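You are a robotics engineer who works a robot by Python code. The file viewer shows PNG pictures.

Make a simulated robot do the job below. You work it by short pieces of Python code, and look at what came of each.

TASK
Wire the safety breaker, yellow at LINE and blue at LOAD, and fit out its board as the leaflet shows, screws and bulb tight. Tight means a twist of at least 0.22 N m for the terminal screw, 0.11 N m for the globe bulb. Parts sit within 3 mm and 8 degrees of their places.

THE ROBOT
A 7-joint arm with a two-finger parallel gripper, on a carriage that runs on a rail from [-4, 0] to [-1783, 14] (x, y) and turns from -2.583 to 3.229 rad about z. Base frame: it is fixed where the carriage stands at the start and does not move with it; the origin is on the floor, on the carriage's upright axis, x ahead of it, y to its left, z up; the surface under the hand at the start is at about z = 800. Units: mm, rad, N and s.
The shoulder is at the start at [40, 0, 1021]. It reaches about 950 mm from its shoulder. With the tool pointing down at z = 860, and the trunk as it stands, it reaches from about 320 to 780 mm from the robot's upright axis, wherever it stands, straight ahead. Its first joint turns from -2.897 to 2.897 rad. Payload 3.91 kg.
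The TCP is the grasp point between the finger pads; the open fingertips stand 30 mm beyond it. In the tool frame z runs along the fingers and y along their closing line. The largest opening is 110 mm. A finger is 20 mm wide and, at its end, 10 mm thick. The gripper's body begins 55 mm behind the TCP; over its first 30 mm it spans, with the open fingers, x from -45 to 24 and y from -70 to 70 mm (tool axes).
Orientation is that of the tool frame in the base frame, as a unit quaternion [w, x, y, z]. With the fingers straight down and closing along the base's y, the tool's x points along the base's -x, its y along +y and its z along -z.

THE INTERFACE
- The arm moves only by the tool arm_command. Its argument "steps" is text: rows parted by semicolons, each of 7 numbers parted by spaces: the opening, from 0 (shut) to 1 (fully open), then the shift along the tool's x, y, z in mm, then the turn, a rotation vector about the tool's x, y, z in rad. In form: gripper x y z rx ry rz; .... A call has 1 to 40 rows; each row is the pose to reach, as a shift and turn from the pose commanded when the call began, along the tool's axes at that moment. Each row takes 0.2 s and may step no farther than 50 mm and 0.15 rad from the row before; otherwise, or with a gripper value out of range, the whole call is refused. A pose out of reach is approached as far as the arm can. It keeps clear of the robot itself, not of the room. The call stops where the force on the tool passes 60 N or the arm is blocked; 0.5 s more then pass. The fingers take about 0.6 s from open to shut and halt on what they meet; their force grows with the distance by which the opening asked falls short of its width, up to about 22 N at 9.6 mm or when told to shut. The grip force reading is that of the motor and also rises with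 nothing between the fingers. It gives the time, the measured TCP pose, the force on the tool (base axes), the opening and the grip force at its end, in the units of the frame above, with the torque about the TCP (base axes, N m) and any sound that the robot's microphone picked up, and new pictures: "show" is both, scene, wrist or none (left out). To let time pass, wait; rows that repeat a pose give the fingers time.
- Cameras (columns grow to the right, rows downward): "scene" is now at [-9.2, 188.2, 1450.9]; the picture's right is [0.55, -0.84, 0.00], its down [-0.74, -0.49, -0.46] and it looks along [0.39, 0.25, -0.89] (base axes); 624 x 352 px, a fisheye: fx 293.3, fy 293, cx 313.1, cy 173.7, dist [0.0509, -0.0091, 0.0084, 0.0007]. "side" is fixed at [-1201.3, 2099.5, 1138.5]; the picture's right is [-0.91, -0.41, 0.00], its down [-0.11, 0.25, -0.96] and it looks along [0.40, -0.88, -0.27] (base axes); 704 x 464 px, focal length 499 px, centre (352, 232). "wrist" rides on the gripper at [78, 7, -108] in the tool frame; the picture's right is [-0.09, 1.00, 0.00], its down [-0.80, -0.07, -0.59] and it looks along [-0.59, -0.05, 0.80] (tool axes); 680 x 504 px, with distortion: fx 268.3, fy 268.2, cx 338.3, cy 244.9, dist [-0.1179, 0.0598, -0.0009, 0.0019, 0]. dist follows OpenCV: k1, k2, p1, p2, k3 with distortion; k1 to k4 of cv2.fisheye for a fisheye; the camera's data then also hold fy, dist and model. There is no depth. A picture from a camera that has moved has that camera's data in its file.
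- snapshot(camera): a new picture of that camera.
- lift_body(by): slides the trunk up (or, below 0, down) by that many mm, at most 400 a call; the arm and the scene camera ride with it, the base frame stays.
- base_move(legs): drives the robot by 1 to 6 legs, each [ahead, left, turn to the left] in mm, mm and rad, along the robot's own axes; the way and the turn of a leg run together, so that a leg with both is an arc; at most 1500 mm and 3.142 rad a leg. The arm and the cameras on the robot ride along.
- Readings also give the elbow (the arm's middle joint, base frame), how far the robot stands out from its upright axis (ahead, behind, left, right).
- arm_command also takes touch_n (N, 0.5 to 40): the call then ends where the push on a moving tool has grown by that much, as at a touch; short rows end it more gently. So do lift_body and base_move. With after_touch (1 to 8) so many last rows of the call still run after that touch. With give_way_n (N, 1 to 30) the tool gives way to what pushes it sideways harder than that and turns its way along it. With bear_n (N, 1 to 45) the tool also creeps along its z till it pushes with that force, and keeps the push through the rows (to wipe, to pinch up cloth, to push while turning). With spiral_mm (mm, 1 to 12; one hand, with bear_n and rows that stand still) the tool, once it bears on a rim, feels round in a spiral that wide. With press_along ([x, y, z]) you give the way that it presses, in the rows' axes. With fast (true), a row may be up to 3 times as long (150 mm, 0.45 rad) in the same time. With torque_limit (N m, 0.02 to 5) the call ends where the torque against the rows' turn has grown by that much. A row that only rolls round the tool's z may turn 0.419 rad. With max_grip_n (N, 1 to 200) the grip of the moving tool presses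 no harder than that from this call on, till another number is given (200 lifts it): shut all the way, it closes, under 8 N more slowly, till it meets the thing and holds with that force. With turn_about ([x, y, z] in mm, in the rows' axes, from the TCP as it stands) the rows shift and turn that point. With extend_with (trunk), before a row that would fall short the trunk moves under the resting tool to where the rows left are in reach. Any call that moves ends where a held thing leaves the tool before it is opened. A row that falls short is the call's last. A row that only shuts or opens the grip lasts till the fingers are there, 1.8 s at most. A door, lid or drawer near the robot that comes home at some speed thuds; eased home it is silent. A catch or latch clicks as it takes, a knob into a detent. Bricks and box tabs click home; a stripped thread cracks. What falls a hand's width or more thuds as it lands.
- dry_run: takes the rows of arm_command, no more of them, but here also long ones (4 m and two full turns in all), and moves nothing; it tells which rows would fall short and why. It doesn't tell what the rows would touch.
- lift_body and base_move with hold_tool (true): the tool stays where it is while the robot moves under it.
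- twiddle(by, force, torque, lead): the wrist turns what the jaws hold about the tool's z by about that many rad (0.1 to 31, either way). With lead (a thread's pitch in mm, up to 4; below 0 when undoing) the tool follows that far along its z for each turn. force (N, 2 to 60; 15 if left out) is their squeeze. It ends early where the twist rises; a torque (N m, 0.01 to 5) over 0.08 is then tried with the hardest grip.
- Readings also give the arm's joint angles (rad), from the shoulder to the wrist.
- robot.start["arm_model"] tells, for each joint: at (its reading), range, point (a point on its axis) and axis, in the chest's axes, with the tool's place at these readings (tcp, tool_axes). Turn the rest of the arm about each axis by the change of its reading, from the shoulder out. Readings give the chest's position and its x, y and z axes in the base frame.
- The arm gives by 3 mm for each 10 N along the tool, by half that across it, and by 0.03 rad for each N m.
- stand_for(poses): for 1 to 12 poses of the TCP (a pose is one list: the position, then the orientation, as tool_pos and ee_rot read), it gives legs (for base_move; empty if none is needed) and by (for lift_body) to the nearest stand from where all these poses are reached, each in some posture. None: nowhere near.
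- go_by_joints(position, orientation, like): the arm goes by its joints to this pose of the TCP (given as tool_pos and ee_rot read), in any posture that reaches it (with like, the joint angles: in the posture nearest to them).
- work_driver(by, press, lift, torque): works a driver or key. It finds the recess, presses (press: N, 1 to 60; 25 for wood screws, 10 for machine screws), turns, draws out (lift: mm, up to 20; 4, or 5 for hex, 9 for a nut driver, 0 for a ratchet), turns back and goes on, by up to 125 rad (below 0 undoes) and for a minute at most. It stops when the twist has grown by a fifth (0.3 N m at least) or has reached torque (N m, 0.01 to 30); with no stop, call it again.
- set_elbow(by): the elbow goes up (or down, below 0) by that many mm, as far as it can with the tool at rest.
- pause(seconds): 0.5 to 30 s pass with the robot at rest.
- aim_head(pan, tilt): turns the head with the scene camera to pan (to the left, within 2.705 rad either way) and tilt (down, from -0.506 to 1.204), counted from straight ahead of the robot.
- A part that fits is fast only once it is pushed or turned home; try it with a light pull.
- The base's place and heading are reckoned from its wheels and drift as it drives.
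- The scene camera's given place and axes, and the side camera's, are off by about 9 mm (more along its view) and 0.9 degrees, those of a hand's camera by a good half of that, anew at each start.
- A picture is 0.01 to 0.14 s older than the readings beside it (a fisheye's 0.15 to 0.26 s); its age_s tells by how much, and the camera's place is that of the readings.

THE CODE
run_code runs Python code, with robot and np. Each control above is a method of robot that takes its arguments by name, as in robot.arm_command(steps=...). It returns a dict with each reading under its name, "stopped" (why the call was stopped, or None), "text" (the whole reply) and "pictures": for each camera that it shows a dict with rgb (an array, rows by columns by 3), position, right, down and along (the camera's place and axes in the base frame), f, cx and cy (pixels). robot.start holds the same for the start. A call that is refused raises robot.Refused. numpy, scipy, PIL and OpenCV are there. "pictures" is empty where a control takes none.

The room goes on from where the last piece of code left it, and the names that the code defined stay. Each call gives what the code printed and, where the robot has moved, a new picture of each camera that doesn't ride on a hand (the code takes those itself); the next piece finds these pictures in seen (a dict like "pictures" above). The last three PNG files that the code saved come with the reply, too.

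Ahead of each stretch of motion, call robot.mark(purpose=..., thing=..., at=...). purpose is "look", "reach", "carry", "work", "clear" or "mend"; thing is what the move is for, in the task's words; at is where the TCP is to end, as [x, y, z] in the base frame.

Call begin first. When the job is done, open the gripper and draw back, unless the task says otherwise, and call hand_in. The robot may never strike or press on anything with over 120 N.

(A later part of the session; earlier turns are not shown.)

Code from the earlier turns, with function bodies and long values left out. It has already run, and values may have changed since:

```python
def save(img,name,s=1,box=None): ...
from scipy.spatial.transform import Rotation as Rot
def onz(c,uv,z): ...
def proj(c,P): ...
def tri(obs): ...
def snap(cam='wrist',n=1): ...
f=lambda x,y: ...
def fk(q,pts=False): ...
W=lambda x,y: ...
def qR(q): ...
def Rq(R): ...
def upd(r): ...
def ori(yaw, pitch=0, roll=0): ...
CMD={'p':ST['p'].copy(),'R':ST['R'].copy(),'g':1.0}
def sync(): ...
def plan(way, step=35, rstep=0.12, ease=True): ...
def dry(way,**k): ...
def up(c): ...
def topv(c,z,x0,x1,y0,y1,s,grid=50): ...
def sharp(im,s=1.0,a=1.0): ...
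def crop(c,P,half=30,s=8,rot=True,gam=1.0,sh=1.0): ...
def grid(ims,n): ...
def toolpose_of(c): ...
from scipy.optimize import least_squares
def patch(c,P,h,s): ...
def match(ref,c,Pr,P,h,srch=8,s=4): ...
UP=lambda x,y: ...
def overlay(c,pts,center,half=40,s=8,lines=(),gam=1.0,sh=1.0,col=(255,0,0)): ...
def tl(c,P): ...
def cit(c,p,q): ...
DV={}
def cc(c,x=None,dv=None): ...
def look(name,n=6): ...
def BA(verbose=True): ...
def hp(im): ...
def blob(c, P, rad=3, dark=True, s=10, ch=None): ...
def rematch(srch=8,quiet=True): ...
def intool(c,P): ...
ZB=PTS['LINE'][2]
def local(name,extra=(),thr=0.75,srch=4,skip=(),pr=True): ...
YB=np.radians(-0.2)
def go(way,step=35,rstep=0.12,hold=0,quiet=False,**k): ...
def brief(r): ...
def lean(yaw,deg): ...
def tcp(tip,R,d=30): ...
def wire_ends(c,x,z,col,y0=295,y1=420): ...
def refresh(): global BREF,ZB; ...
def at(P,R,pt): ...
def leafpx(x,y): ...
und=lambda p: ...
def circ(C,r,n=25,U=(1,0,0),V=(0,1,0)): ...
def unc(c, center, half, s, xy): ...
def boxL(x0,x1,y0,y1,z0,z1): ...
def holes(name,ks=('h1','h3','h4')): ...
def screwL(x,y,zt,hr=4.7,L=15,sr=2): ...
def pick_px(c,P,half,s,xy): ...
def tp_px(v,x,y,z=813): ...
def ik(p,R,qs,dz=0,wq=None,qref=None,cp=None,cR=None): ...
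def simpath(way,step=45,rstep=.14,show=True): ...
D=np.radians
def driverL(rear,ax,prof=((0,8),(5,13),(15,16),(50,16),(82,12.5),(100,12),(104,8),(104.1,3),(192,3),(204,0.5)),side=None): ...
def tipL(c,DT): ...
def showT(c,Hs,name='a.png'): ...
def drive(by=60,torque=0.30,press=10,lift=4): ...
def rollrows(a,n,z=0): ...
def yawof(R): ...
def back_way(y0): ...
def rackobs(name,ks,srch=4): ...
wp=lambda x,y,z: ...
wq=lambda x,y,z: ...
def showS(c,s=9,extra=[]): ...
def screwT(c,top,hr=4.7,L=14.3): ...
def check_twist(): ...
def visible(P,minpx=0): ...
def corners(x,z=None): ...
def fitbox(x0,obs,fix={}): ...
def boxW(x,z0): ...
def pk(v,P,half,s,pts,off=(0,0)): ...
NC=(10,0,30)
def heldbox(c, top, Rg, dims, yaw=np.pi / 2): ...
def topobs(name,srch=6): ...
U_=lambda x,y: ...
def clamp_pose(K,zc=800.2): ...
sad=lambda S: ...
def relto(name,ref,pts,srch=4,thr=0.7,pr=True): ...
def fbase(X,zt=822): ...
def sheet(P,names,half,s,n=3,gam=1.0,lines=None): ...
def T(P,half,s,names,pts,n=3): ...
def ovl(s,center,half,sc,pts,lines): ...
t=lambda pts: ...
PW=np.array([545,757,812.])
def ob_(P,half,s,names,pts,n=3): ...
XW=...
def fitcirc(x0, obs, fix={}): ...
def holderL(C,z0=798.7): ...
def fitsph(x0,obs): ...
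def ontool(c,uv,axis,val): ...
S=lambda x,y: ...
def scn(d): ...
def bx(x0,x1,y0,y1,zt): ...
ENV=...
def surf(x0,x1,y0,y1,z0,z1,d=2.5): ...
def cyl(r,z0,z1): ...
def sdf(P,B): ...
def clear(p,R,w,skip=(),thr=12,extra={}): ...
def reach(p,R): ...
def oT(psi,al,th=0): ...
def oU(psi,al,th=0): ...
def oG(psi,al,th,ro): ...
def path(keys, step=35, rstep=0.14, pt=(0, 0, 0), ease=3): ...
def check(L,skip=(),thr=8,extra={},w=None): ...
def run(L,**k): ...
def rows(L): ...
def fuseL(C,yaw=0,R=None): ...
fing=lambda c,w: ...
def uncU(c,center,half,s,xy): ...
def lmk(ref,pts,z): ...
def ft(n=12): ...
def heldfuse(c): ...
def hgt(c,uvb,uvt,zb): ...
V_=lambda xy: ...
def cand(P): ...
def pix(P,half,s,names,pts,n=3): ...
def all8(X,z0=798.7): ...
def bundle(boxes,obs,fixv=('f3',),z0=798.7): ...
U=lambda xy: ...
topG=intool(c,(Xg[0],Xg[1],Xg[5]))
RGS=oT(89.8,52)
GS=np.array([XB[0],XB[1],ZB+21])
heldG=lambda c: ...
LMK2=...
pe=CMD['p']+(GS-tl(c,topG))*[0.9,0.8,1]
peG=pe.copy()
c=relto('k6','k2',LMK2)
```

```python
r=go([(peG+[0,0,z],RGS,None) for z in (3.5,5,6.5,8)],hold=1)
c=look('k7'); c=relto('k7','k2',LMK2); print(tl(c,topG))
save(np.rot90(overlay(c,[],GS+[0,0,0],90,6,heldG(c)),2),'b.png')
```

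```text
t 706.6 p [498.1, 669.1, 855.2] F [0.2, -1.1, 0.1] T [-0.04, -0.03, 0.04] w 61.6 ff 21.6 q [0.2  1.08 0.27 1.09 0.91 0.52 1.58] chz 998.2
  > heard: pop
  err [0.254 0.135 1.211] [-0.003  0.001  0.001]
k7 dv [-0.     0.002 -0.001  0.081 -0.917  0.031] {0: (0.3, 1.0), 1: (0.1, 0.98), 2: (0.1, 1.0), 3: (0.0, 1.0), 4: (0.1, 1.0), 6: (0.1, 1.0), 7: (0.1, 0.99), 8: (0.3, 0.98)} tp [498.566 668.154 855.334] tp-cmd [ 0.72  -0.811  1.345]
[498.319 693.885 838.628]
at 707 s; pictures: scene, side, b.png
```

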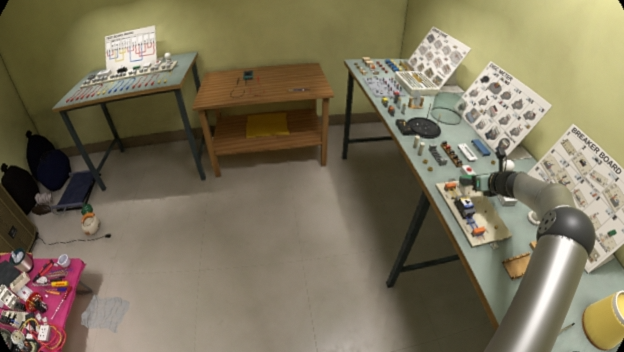

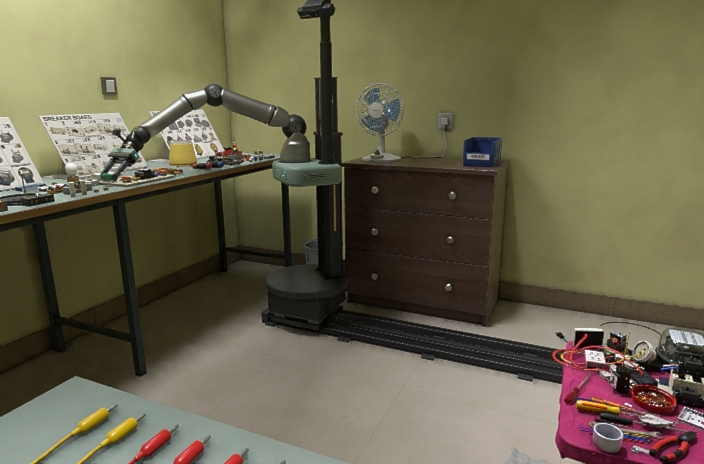

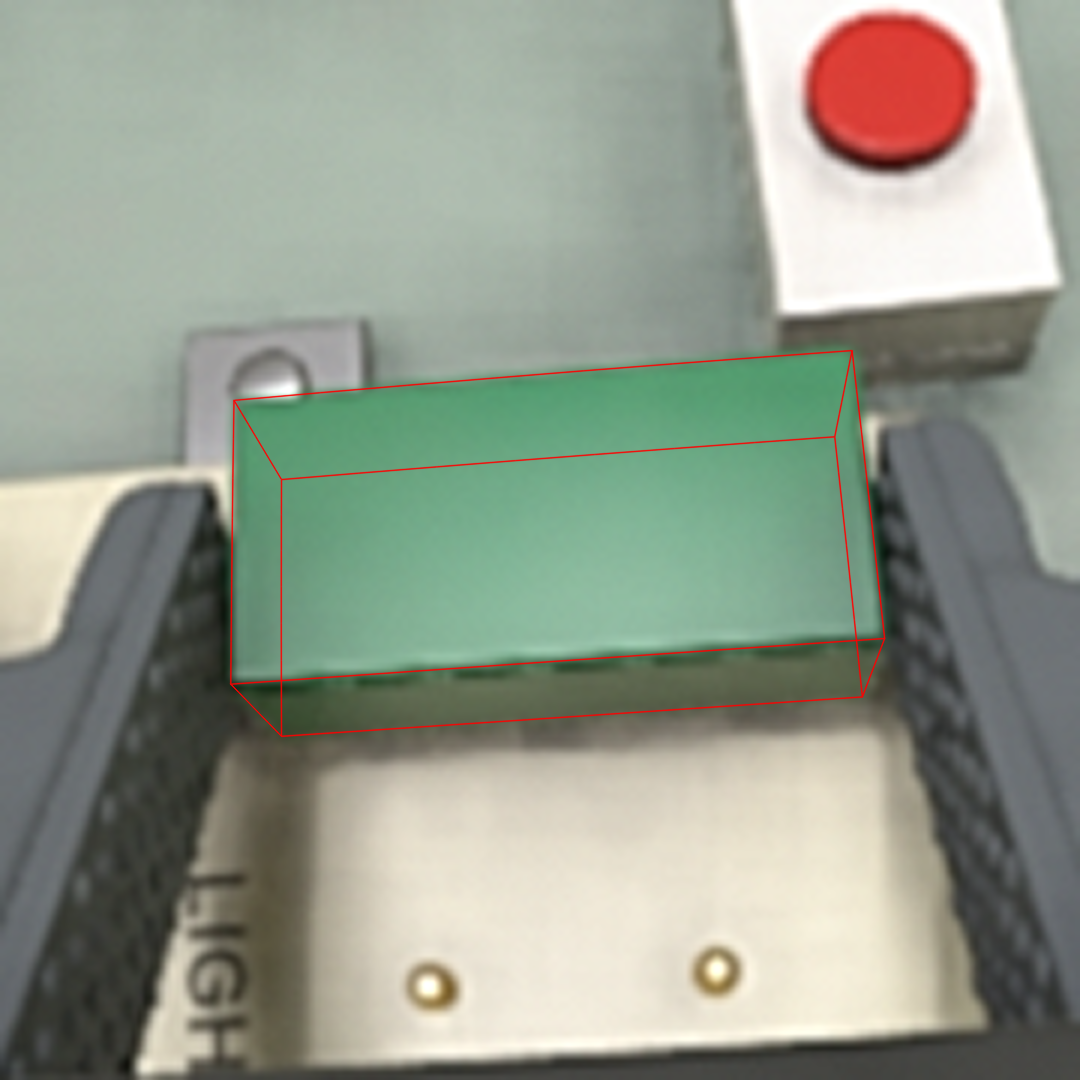

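```python
q0_=peG+[29.3,6,0]
r=go([(peG+[0,0,14],RGS,None),(peG+[1,0,19],RGS,None),(peG+[15,3,20],RGS,None),(q0_+[0,0,19],RGS,None),(q0_+[0,0,17],RGS,None),(q0_+[0,0,14],RGS,None),(q0_+[0,0,11],RGS,None),(q0_+[0,0,8.5],RGS,None)],hold=2)
LMK3=[m for m in LMK2 if m[0]>560 or m[0]<470]+[(461,727,801,8)]
c=look('k8'); c=relto('k8','k2',LMK3); print(tl(c,topG), 'rim under the near end wall',tl(c,topG+np.array([-6,30,-20])@oT(0,52)))
save(np.rot90(overlay(c,[],GS+[10,0,0],90,6,heldG(c)+fuseL((497.4,694.2,820),YB)),2),'b.png')
```

```text
t 708.6 p [525.9, 675.1, 862.7] F [-1.1, -1.1, 12.4] T [0.2, 0.38, 0.02] w 61.6 ff 22.0 q [0.18 1.15 0.22 0.92 0.87 0.62 1.66] chz 998.5
  > mean force: [-0.06, -0.77, 11.55]
  err [-1.246  0.135  8.211] [0.01  0.01  0.002]
k8 dv [ 0.     0.001 -0.    -1.244 -0.253  0.493] {0: (0.3, 0.99), 1: (0.1, 0.86), 2: (0.1, 0.99), 3: (0.2, 0.99)} tp [527.112 674.767 862.333] tp-cmd [-0.034 -0.198  7.843]
[526.719 700.668 845.893] rim under the near end wall [496.493 694.897 826.168]
at 709 s; pictures: scene, side, b.png
```

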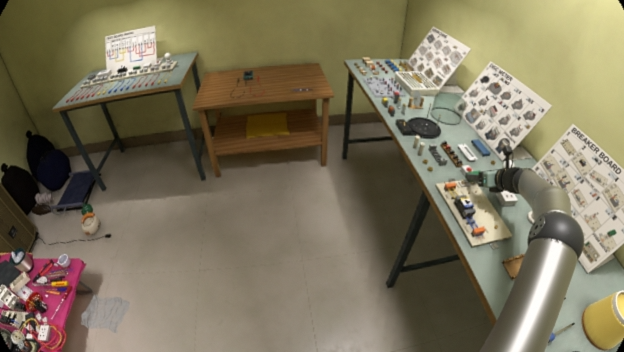

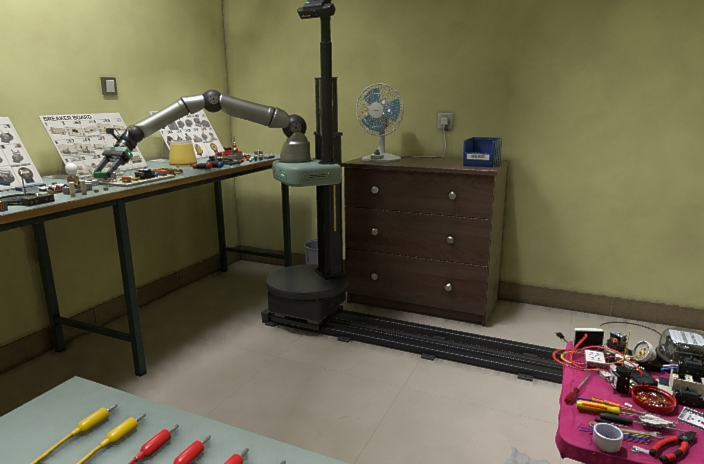

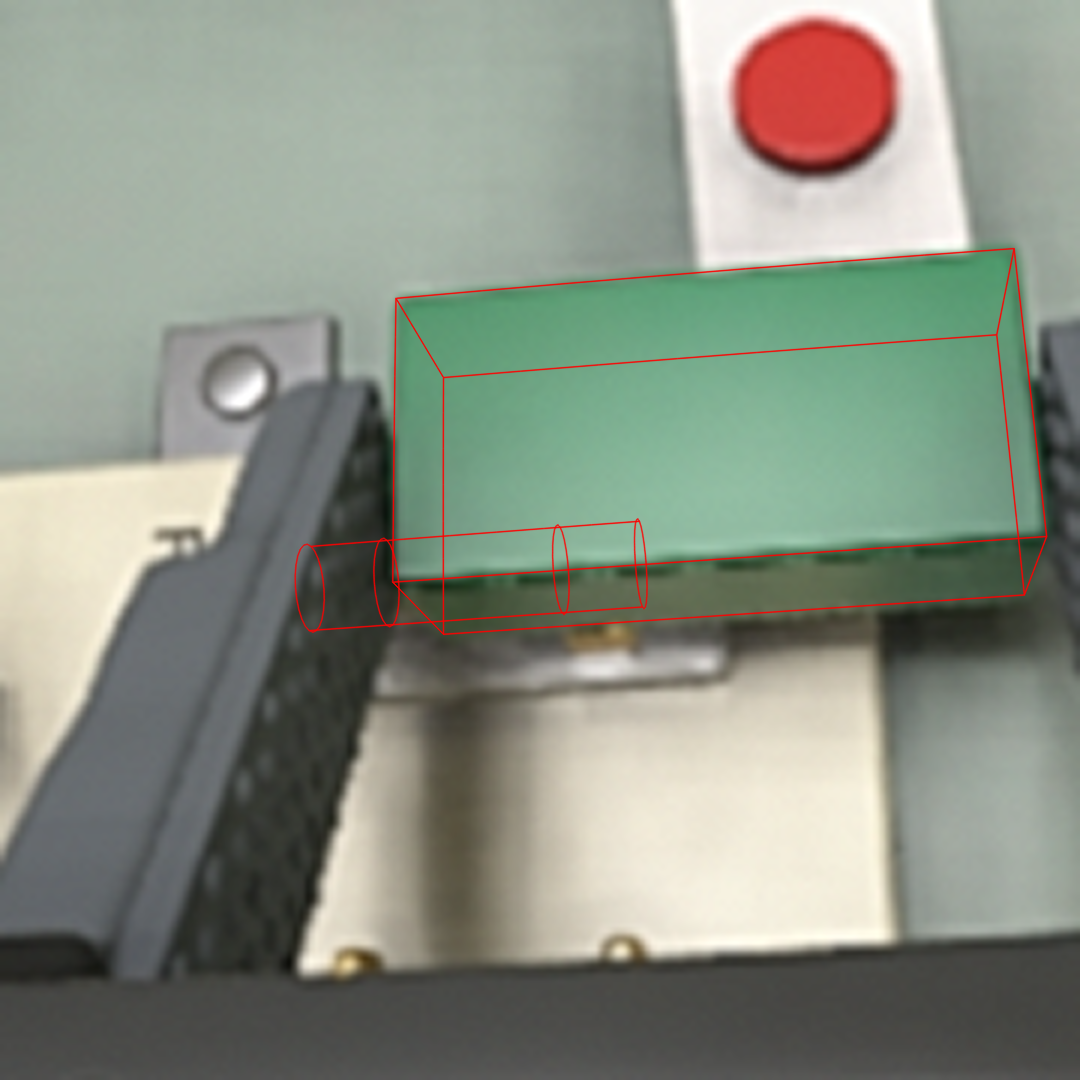

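```python
pq=CMD['p'].copy()
r=go([(pq+[0,y,0],RGS,None) for y in (2,4,4.5,2,-1,-4,-4.5,-2,0.5)],hold=0)
c=look('k9'); c=relto('k9','k2',LMK3); print(tl(c,topG))
if 'heard' not in r['text']:
    r=go([(pq+[0,0,z],RGS,None) for z in (-3,-6,-8.5)],hold=2)
    c=look('k10'); c=relto('k10','k2',LMK3); print(tl(c,topG))
save(np.rot90(overlay(c,[],GS+[20,0,0],90,6,heldG(c)),2),'b.png')
```

```text
t 710.7 p [526.4, 674.8, 862.6] F [0.0, -0.8, 11.8] T [0.24, 0.37, 0.03] w 61.6 ff 21.8 q [0.18 1.15 0.22 0.92 0.87 0.62 1.67] chz 998.4
  err [-0.746 -0.665  8.111] [0.01  0.013 0.003]
k9 dv [-0.     0.    -0.001 -0.855 -1.363 -0.532] {0: (0.3, 0.99), 1: (0.1, 0.85), 2: (0.1, 0.99), 3: (0.2, 0.99)} tp [527.387 674.426 862.36 ] tp-cmd [ 0.241 -1.04   7.87 ]
[526.996 700.34  845.941]
!! off [ 1.054  0.635 12.411]
t 711.7 p [528.2, 675.6, 858.4] F [2.3, 0.9, 17.2] T [0.37, 0.44, -0.05] w 61.9 ff 22.0 q [0.19 1.16 0.23 0.92 0.88 0.61 1.65] chz 998.5
  > mean force: [0.65, 0.24, 17.37]
  err [ 1.054  0.635 12.411] [ 0.016  0.011 -0.   ]
k10 dv [-0.001 -0.    -0.001  0.455 -0.792 -0.591] {0: (0.3, 0.99), 1: (0.1, 0.87), 2: (0.2, 1.0), 3: (0.2, 0.99)} tp [528.383 674.451 857.793] tp-cmd [ 1.237 -0.514 11.803]
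[528.054 700.479 841.553]
at 712 s; pictures: scene, side, b.png
```

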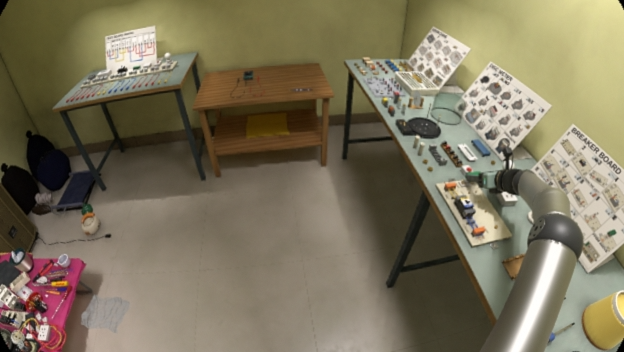

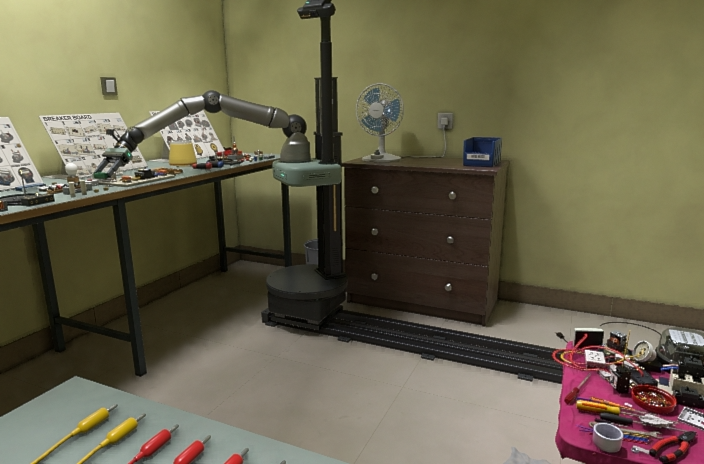

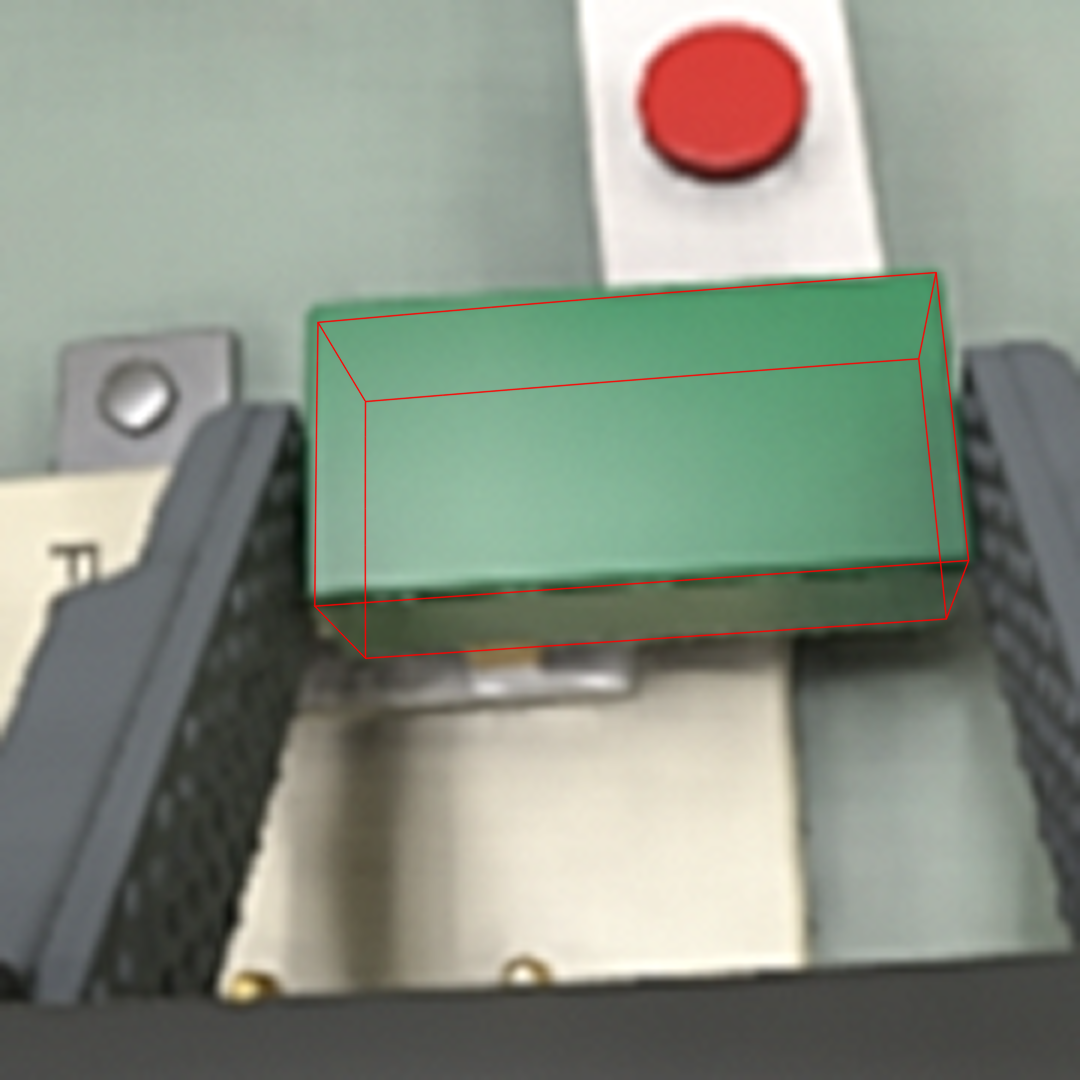

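```python
robot.mark(purpose="carry",thing="green fuse cover",at=[float(v) for v in peG])
r=go([(q0_+[0,0,9],RGS,None),(q0_+[0,0,17],RGS,None),(q0_+[-8,-2,21],RGS,None),(peG+[3,0,21],RGS,None),(peG+[0,0,20.5],RGS,None)])
c=look('k11'); c=relto('k11','k2',LMK2); Pc=tl(c,topG); print(Pc)
save(crop(c,Pc,70,8),'a.png')
save(np.rot90(overlay(c,[],Pc,70,8,heldG(c)),2),'b.png')
```

```text
t 713.1 p [498.3, 671.3, 867.4] F [0.2, 0.9, -0.8] T [-0.01, 0.0, 0.01] w 61.9 ff 22.4 q [0.19 1.06 0.26 1.09 0.9  0.53 1.6 ] chz 998.0
  err [0.454 2.335 0.911] [-0.006  0.002 -0.   ]
k11 dv [ 0.001  0.001 -0.002 -0.928 -1.054 -1.917] {0: (0.1, 1.0), 1: (0.1, 0.98), 2: (0.1, 1.0), 3: (0.0, 1.0), 4: (0.1, 1.0), 5: (1.7, 0.81), 6: (0.2, 1.0), 7: (0.1, 0.99), 8: (0.2, 0.98)} tp [498.585 668.698 868.138] tp-cmd [ 0.739 -0.268  1.648]
[498.324 694.424 851.424]
at 713 s; pictures: scene, side, a.png, b.png
```

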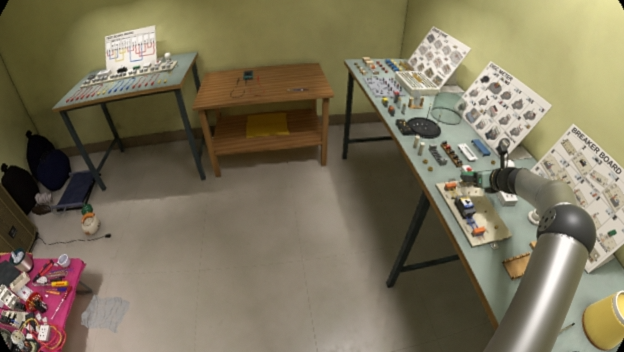

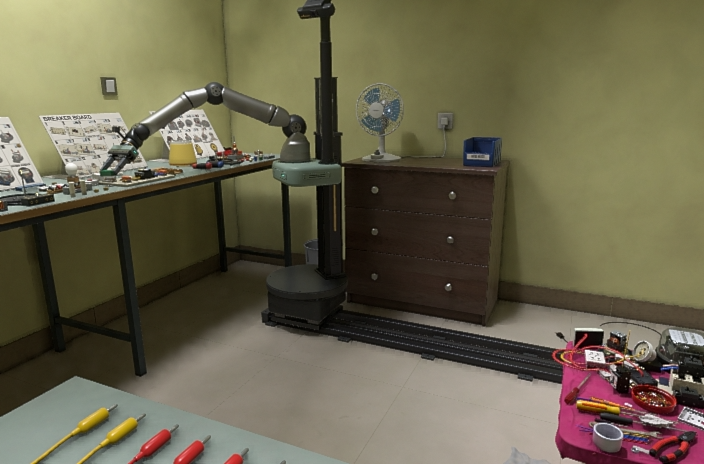

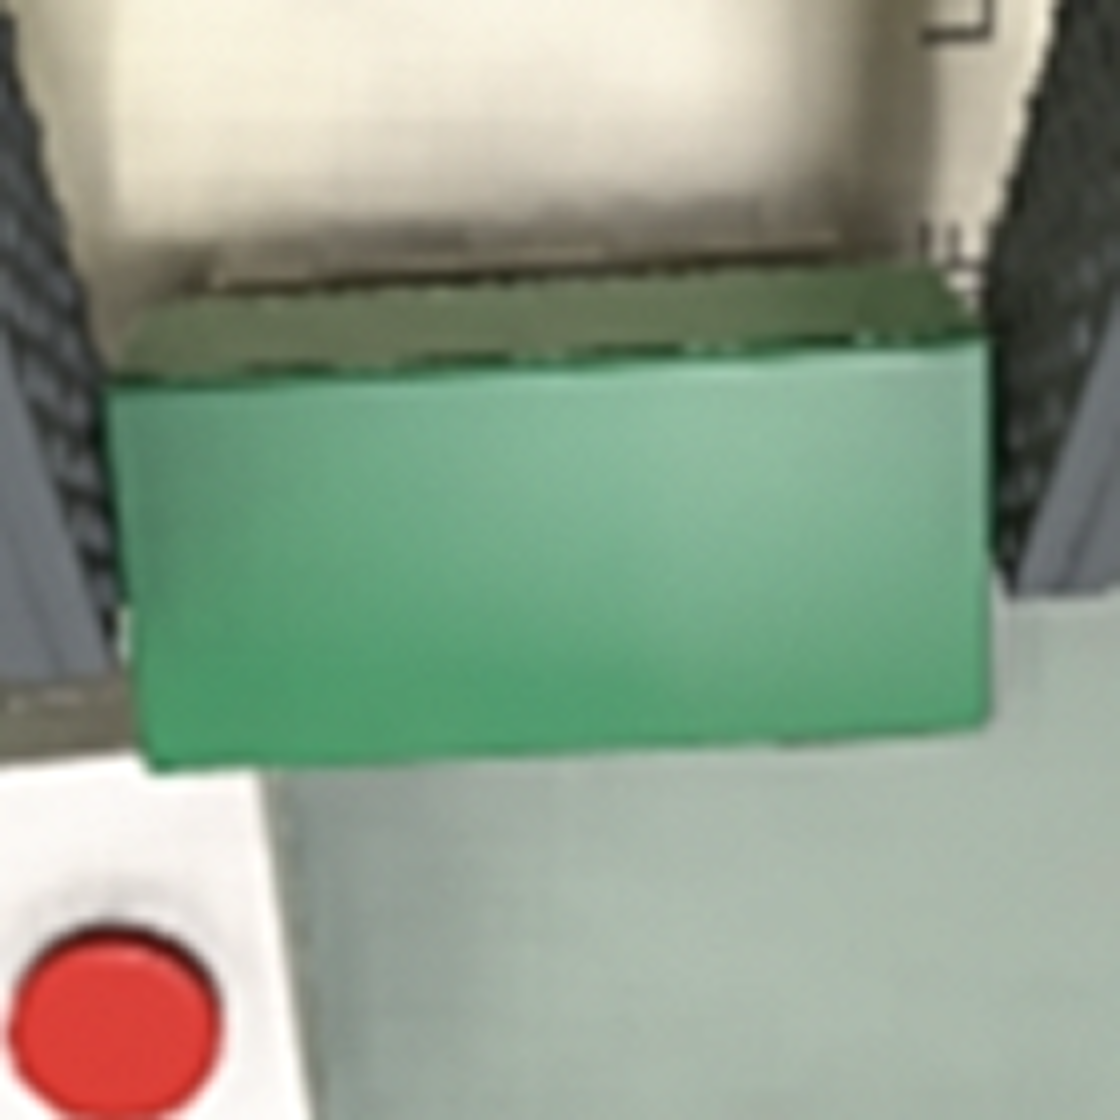

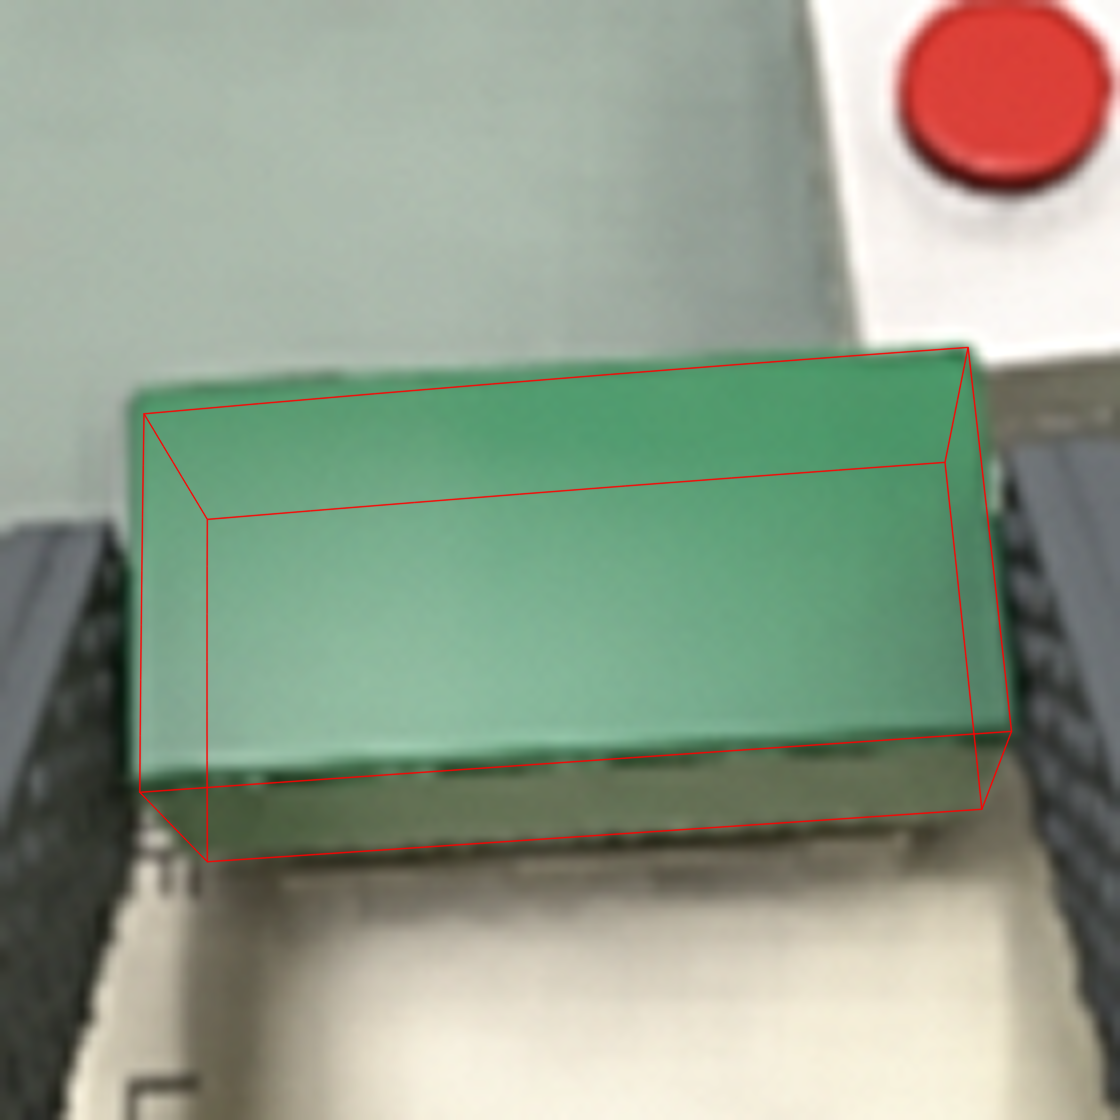

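```python
Lv=oT(0,52)   # level frame -> tool: v@Lv ; level frame: x ahead (base +y), y left (base -x)
def gpts(x,Q): return topG+(Rot.from_rotvec(x[:3]).apply(Q)+x[3:])@Lv
Q=np.array([(-14.95,-30.95,0),(-14.95,30.95,0),(14.95,30.95,0),(14.95,-30.95,0),(-14.95,-30.95,-20),(-14.95,30.95,-20)])
uvs=np.array([unc(c,Pc,70,8,p) for p in [(107,385),(990,338),(990,727),(150,775),(137,303),(922,262)]])
W=np.array([1,1,1,1,.5,.5])[:,None]
sol=least_squares(lambda x:np.r_[((proj(c,tl(c,gpts(x,Q)))-uvs)*W/0.3).ravel(),x[2]/0.015,x[1]/0.05,(x[4]-0)/0.7],np.zeros(6),x_scale=[.02]*3+[1]*3,loss='soft_l1'); xg=sol.x
print(np.degrees(xg[:3]),xg[3:],sol.fun.round(1))
B8=np.array([(sx*14.95,sy*30.95,-20) for sx in(-1,1) for sy in(-1,1)]); print(tl(c,gpts(xg,B8)).round(1))
```

```text
[ 2.084 -0.455 -0.23 ] [-0.352 -0.02   2.293] [ 0.2 -0.5 -1.2  0.3  1.3  1.2  0.7  0.1 -1.9 -1.3 -2.  -1.  -0.3 -0.2 -0. ]
[[528.4 679.  832.5]
 [466.5 679.5 834.9]
 [528.6 708.9 832.6]
 [466.8 709.4 835. ]]
at 713 s; pictures: none, as the robot has not moved
```

```python
botG=gpts(xg,np.array([0,0,-20.])); GB=np.array([497.4,694.4,ZB])
RG2=Rot.from_euler('y',D(-2.0)).as_matrix()@RGS
pe=at(GB,RG2,botG)-np.array([0.3,-0.4,1.0])
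r=go([(pe+[0,0,z],RG2,None) for z in (19,15,11,8.5,7.5)],touch_n=4)
c=look('k12'); c=relto('k12','k2',LMK2); print(tl(c,botG),GB); print(tl(c,gpts(xg,B8)).round(1))
```

```text
t 714.4 p [497.3, 671.1, 851.4] F [0.5, 0.4, -0.5] T [0.02, 0.01, 0.02] w 61.9 ff 22.1 q [0.2  1.08 0.29 1.11 0.92 0.48 1.53] chz 998.0
  err [0.48  1.898 0.477] [-0.001  0.003  0.002]
k12 dv [ 0.001  0.002  0.    -1.417  0.15  -0.288] {0: (0.1, 0.99), 1: (0.1, 0.98), 2: (0.1, 0.99), 3: (0.1, 1.0), 4: (0.0, 1.0), 6: (0.2, 1.0), 7: (0.2, 0.99), 8: (0.2, 0.98)} tp [497.755 669.489 851.468] tp-cmd [0.935 0.288 0.545]
[497.839 695.007 817.084] [497.4   694.4   810.099]
[[528.7 679.9 816.8]
 [466.8 680.3 817.2]
 [528.9 709.8 817. ]
 [467.  710.2 817.4]]
at 714 s; pictures: scene, side
```

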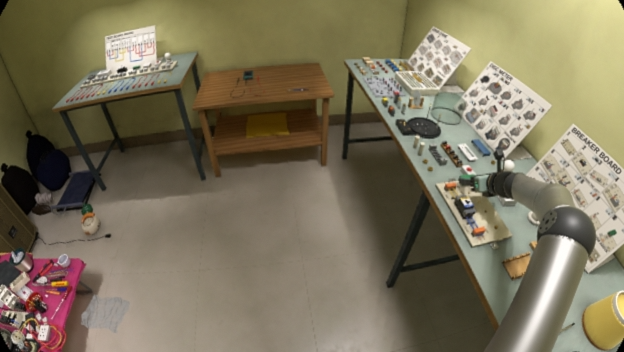

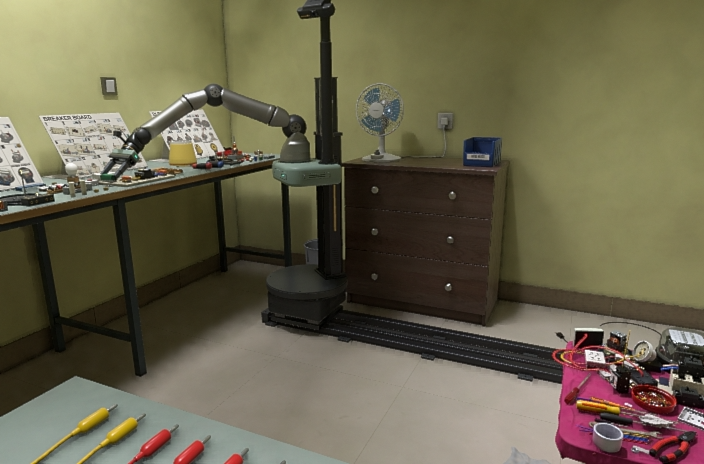

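```python
pe=CMD['p']+(GB-tl(c,botG))
robot.mark(purpose="work",thing="green fuse cover",at=[float(v) for v in pe])
r=go([(pe+[0,0,z],RG2,None) for z in (6.3,4.5,2.5,0.5,-1.5,-3)],touch_n=7)
c=look('k13'); c=relto('k13','k2',LMK2); print(tl(c,botG),CMD['p']-pe)
if tl(c,botG)[2]<812:
    r=go([(pe+[0,0,z],RG2,None) for z in (-5,-7,-8.5)],hold=1)
    c=look('k14'); c=relto('k14','k2',LMK2); print(tl(c,botG))
save(np.rot90(overlay(c,[],GS,90,6,boxW(np.array([497.4,694.4,YB,61.9,29.9,830.1]),ZB)),2),'b.png')
```

```text
t 715.8 p [495.8, 669.4, 846.2] F [-1.8, -1.9, 7.4] T [0.05, -0.33, -0.03] w 61.9 ff 22.3 q [0.21 1.09 0.3  1.12 0.93 0.46 1.5 ] chz 998.1
  > heard: snap
  err [-0.582  0.806  5.262] [ 0.002 -0.003  0.001]
k13 dv [-0.001  0.002 -0.001 -0.58  -0.609 -1.264] {0: (0.3, 1.0), 1: (0.1, 0.98), 2: (0.1, 0.99), 3: (0.2, 1.0), 4: (0.1, 0.99), 5: (0.0, 0.76), 6: (0.1, 1.0), 7: (0.1, 0.98), 8: (0.3, 0.97)} tp [496.588 668.765 845.122] tp-cmd [0.207 0.17  4.184]
[496.939 694.445 810.861] [ 0.  0. -3.]
t 716.7 p [495.7, 668.5, 844.9] F [-0.4, 1.8, 13.6] T [0.14, -0.19, 0.05] w 61.8 ff 21.6 q [0.22 1.09 0.32 1.12 0.93 0.45 1.48] chz 999.4
  err [-0.682 -0.094  9.462] [ 0.008 -0.007  0.002]
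k14 dv [ 0.     0.002  0.     0.281 -1.045 -1.136] {0: (0.3, 0.99), 1: (0.1, 0.98), 2: (0.1, 0.99), 3: (0.1, 0.99), 4: (0.1, 1.0), 5: (0.1, 0.76), 6: (0.2, 1.0), 7: (0.2, 0.97), 8: (0.3, 0.97)} tp [496.76  668.45  843.963] tp-cmd [ 0.379 -0.144  8.525]
[497.132 694.362 809.877]
at 717 s; pictures: scene, side, b.png
```

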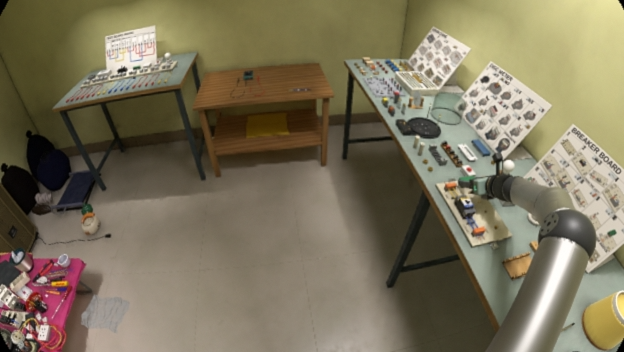

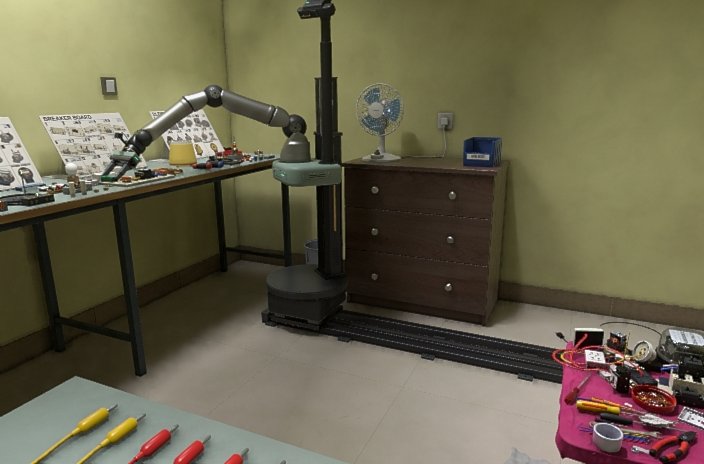

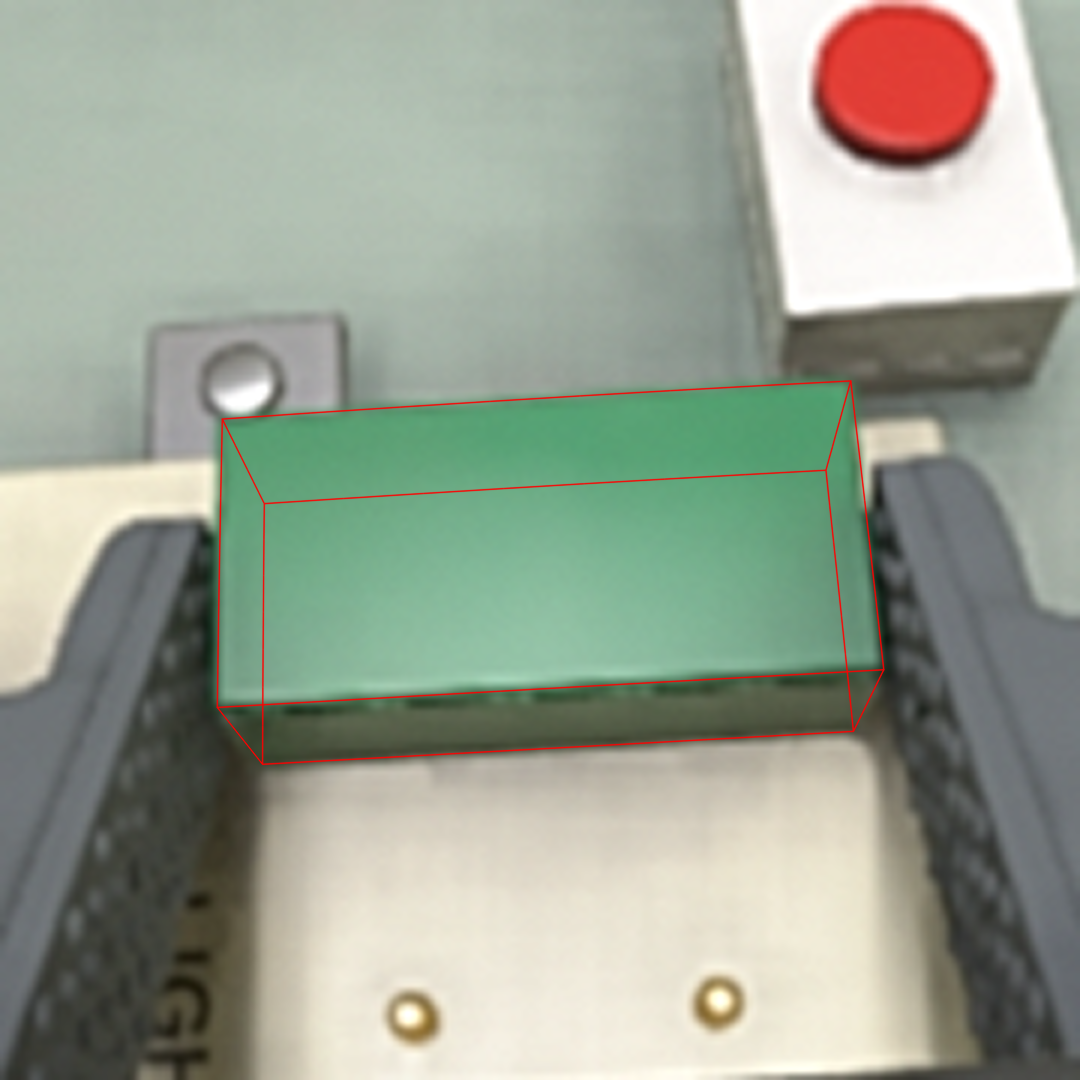

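```python
robot.mark(purpose="clear",thing="green fuse cover",at=[float(v) for v in pe+[0,0,25]])
r=go([(pe+[0,0,-1.5],RG2,None),(None,None,72/110)])
for k in ('fbase','clipN','clipF','fuse'): ENV.pop(k)
ENV['green']=np.array([497.4,694.4,YB,62,30,830.2])
nW2=['k1','k2','i1','f7','G5','k11']; 
save(sheet(PW,nW2,60,4),'a.png')
```

```text
t 717.5 p [496.0, 669.4, 843.0] F [0.0, 0.1, -0.5] T [-0.02, 0.01, -0.01] w 71.8 ff 0.0 q [0.21 1.09 0.3  1.12 0.92 0.47 1.51] chz 998.1
  err [-0.382  0.806  0.562] [-0.003  0.001  0.003]
at 718 s; pictures: scene, side, a.png
```

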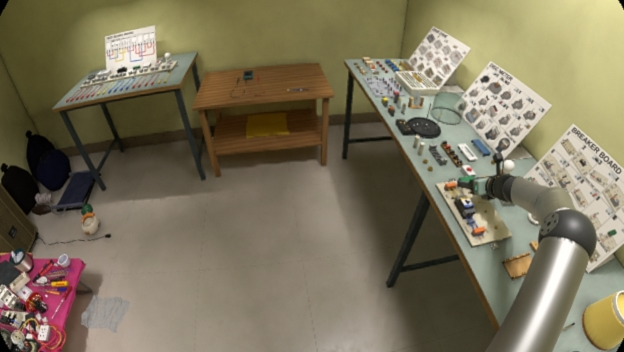

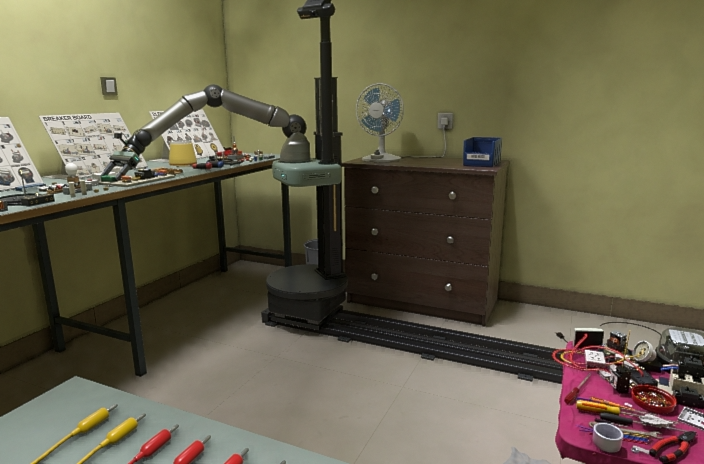

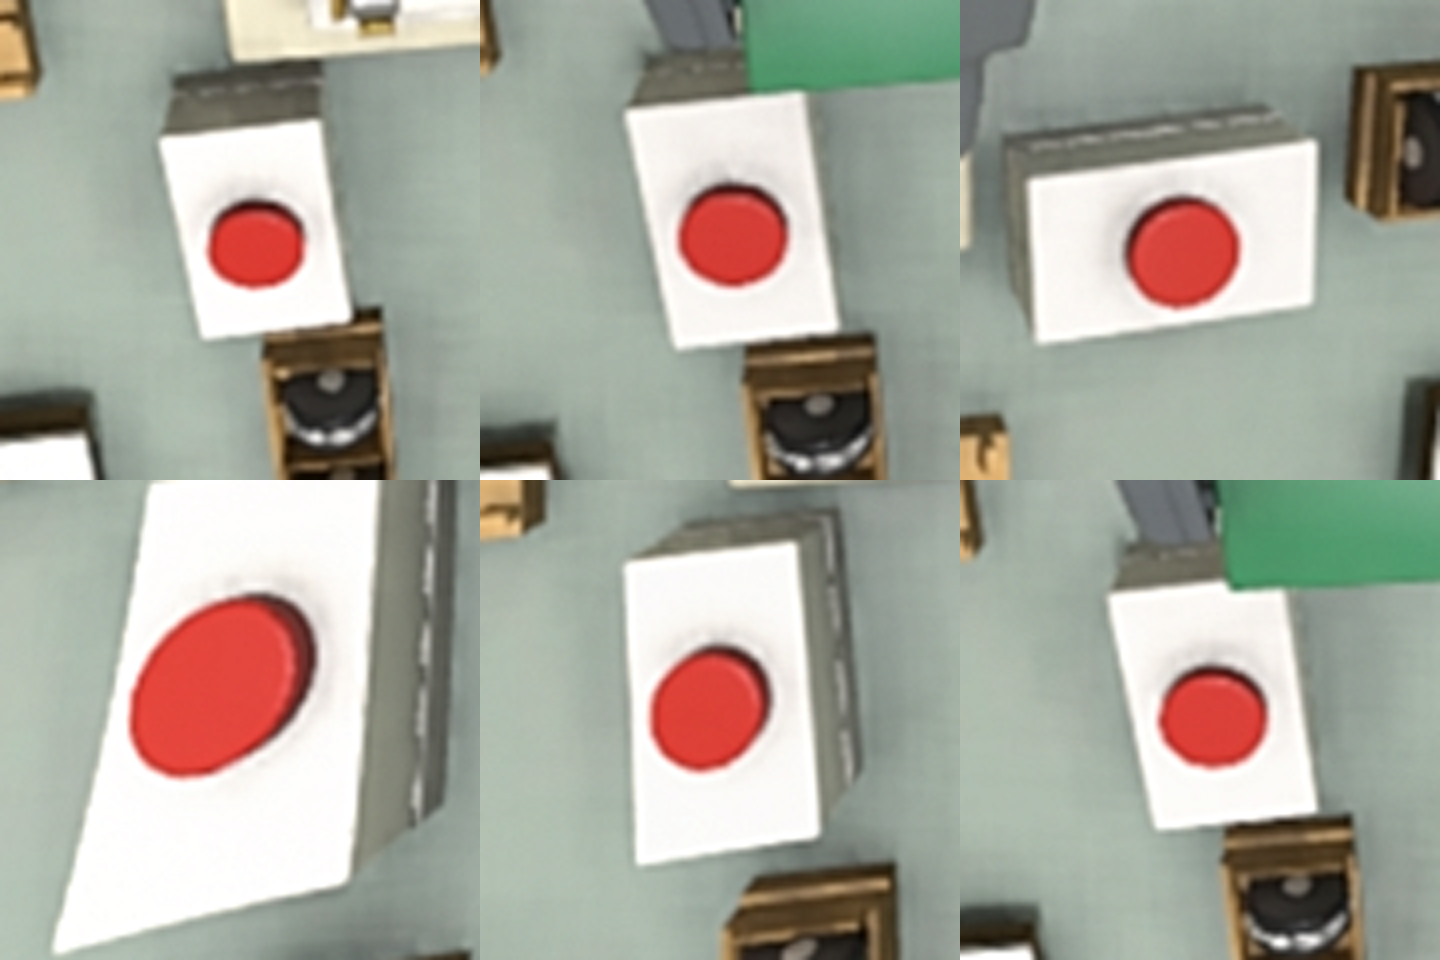

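```python
ow=pix(PW,60,4,nW2,[(161,137),(321,119),(353,320),(203,339),(176,77),(322,61),(627,109),(805,92),(839,329),(677,350),(1028,180),(1317,140),(1312,302),(1036,344),(1004,137),(1268,107),(348,881),(54,952),(625,563),(797,541),(818,835),(638,865),(837,509),(1109,596),(1157,830),(1317,811)])
(XW2,),dvs=bundle([XW],[ow],fixv=('k1','f7','k2','k11'))
def pinpos(P,views,z=814.0,rad=4.5):
    ob=[]
    for n in views:
        c=cc(n); ob.append((c,proj(c,blob(c,(P[0],P[1],z),rad,dark=True,ch=(0,0,1)))))
    Q,e=tri(ob); print(Q.round(2),np.array(e).round(1).tolist()); return Q
DV['i1b']=None
PIN1=pinpos((482.5,651.3),['f3','f4','k2','k3','k5','k14'])
PIN2=pinpos((512.5,651.3),['f3','f4','k2','k3','k5','k14'])
PIN3=pinpos((497.3,607),['f3','f4','k1'])
for n in ('g3','g4','g5','g6'): print(n,blob(cc(n),(497,563.5,814),4.5,True,ch=(0,0,1)).round(2),blob(cc(n),(496.7,498,816),8,True,ch=(0,0,1)).round(2))
print(visible((497,585,814))[:20])
```

```text
[539.6 750.3] 92.1 [ 52.   31.8 818.9]
{'G5': [-0.6, -1.7, -0.7], 'f7': [-0.9, -0.2, 1.5], 'i1': [-2.5, 0.2, -0.4], 'k1': [0.1, -1.1, -1.1], 'k11': [-0.9, -1.2, -1.9], 'k2': [-0.8, -1.1, -1.0]} rms 0.26116299328383963
[482.27 651.57 810.45] [[0.2, -0.2], [0.3, -0.4], [0.1, -0.1], [-0.3, 0.3], [-0.3, 0.3], [-0.2, 0.3]]
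[511.93 651.47 811.82] [[-0.3, 0.2], [-0.1, 0.1], [-0.1, 0.0], [-0.0, -0.2], [0.1, -0.1], [0.4, -0.1]]
[498.26 608.27 808.55] [[0.6, -2.7], [-2.4, 3.7], [1.9, -1.1]]
g3 [495.69 562.63 814.  ] [494.89 497.32 816.  ]
g4 [495.62 562.76 814.  ] [494.89 497.61 816.  ]
g5 [495.63 562.82 814.  ] [494.8  497.61 816.  ]
g6 [495.59 562.78 814.  ] [494.74 497.6  816.  ]
[('e2', 95, 280, 119), ('e1', 110, 286, 92), ('d4', 174, 188, 160), ('S2', 185, 449, 108), ('d3', 189, 197, 146), ('U2', 191, 477, 104), ('g7', 192, 470, 38), ('g5', 193, 470, 33), ('g6', 193, 470, 34), ('i5', 193, 512, 226), ('i8', 193, 512, 226), ('i9', 193, 512, 226), ('i3', 194, 511, 226), ('i4', 194, 511, 223), ('i6', 194, 511, 226), ('i7', 195, 510, 226), ('S', 197, 443, 89), ('h1', 199, 502, 237), ('g4', 200, 463, 41), ('i2', 201, 504, 231)]
at 718 s; pictures: none, as the robot has not moved
```

```python
XW=XW2; ENV['switch']=XW.copy(); SW=np.array([497.15,651.5,ZB])
hW=np.array([np.cos(XW[2]),np.sin(XW[2]),0])
RW=oU(87,51); Wc=np.array([XW[0],XW[1],810.0])-9*hW; pW=at(Wc,RW,NC)
print(reach(pW,RW),clear(pW,RW,43,thr=12,skip=('switch','button')))
RWS=oU(-0.2,51); p_=at(SW+[-9,0,11.3],RWS,NC); print(reach(p_,RWS),clear(p_,RWS,32,thr=12,skip=('switch','button')))
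p0=CMD['p'].copy(); g0=CMD['g']
print(np.degrees(Rot.from_matrix(oG(89.8,52,-2,180)@CMD['R'].T).as_rotvec()),np.degrees(Rot.from_matrix(oG(89.8,52,2,180)@CMD['R'].T).as_rotvec()))
L=path([[*p0,89.8,52,-2,180,g0],[*(p0+[0,0,24]),89.8,52,-2,180,g0],[*(p0+[8,5,52]),88,47,0,150,g0],[520,690,905,86,44,0,60,.55],[*(pW+[0,-12,48]),87,49,0,8,.41],[*(pW+[0,-2,20]),87,51,0,0,.4]],step=35,rstep=0.27)
check(L,thr=8)
A=np.array([[float(v) for v in r_.split()] for r_ in rows(L).split(';')]); print(np.linalg.norm(np.diff(A[:,4:],axis=0),axis=1).round(2))
```

```text
(734.9, 966) [(5.4, 'f+', 'green'), (11.3, 'f+', 'bench'), (11.3, 'f-', 'bench')]
(683.7, 977) [(1.9, 'f+', 'green'), (8.9, 'bar', 'lever'), (11.3, 'f+', 'board'), (11.3, 'f-', 'board')]
[-0.007  0.    -0.   ] [0.007 4.    0.   ]
0 [496. 669. 860.] (665.8, 986) [0.2 1.1 0.3 1.1 0.9 0.5 1.5] 0.0 [(5.4, 'f-', 'green'), (6.8, 'f+', 'green')]
1 [500. 671. 885.] (674.4, 1018) [0.2 1.  0.2 1.1 0.8 0.5 1.5] 0.0 []
2 [504. 673. 894.] (682.8, 1034) [0.1 1.  0.2 1.  0.7 0.6 1.4] 0.0 []
3 [507. 676. 898.] (687.5, 1040) [0.1 1.  0.2 1.  0.6 0.6 1.2] 0.0 []
4 [510. 678. 900.] (691.5, 1044) [0.1 1.1 0.2 0.9 0.6 0.6 1. ] 0.0 []
5 [512. 681. 902.] (695.5, 1047) [0.2 1.1 0.3 0.9 0.5 0.6 0.7] 0.0 []
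6 [514. 684. 904.] (699.5, 1050) [0.2 1.1 0.3 0.9 0.4 0.6 0.5] 0.0 []
7 [517. 687. 905.] (704.0, 1052) [0.2 1.1 0.3 0.8 0.3 0.7 0.3] 0.0 []
8 [521. 691. 905.] (709.3, 1052) [0.2 1.1 0.4 0.8 0.3 0.7 0.1] 0.0 []
9 [526. 696. 903.] (715.4, 1048) [ 0.2  1.2  0.4  0.7  0.2  0.7 -0.2] 0.0 []
10 [532. 702. 897.] (721.7, 1039) [ 0.2  1.2  0.5  0.7  0.2  0.7 -0.4] 0.0 []
11 [538. 710. 889.] (728.2, 1025) [ 0.2  1.3  0.6  0.6  0.1  0.7 -0.7] 0.0 []
12 [539. 718. 872.] (731.8, 1004) [ 0.2  1.3  0.6  0.6  0.1  0.7 -0.9] 0.0 []
13 [539. 722. 861.] (733.1, 990) [ 0.2  1.4  0.6  0.5  0.1  0.7 -1. ] 0.0 []
14 [539. 722. 857.] (733.4, 986) [ 0.2  1.4  0.6  0.5  0.1  0.7 -1. ] 0.0 []
every row is in reach
[0.2  0.27 0.27 0.27 0.27 0.27 0.27 0.27 0.27 0.27 0.27 0.17 0.04 0.  ]
at 718 s; pictures: scene, side
```

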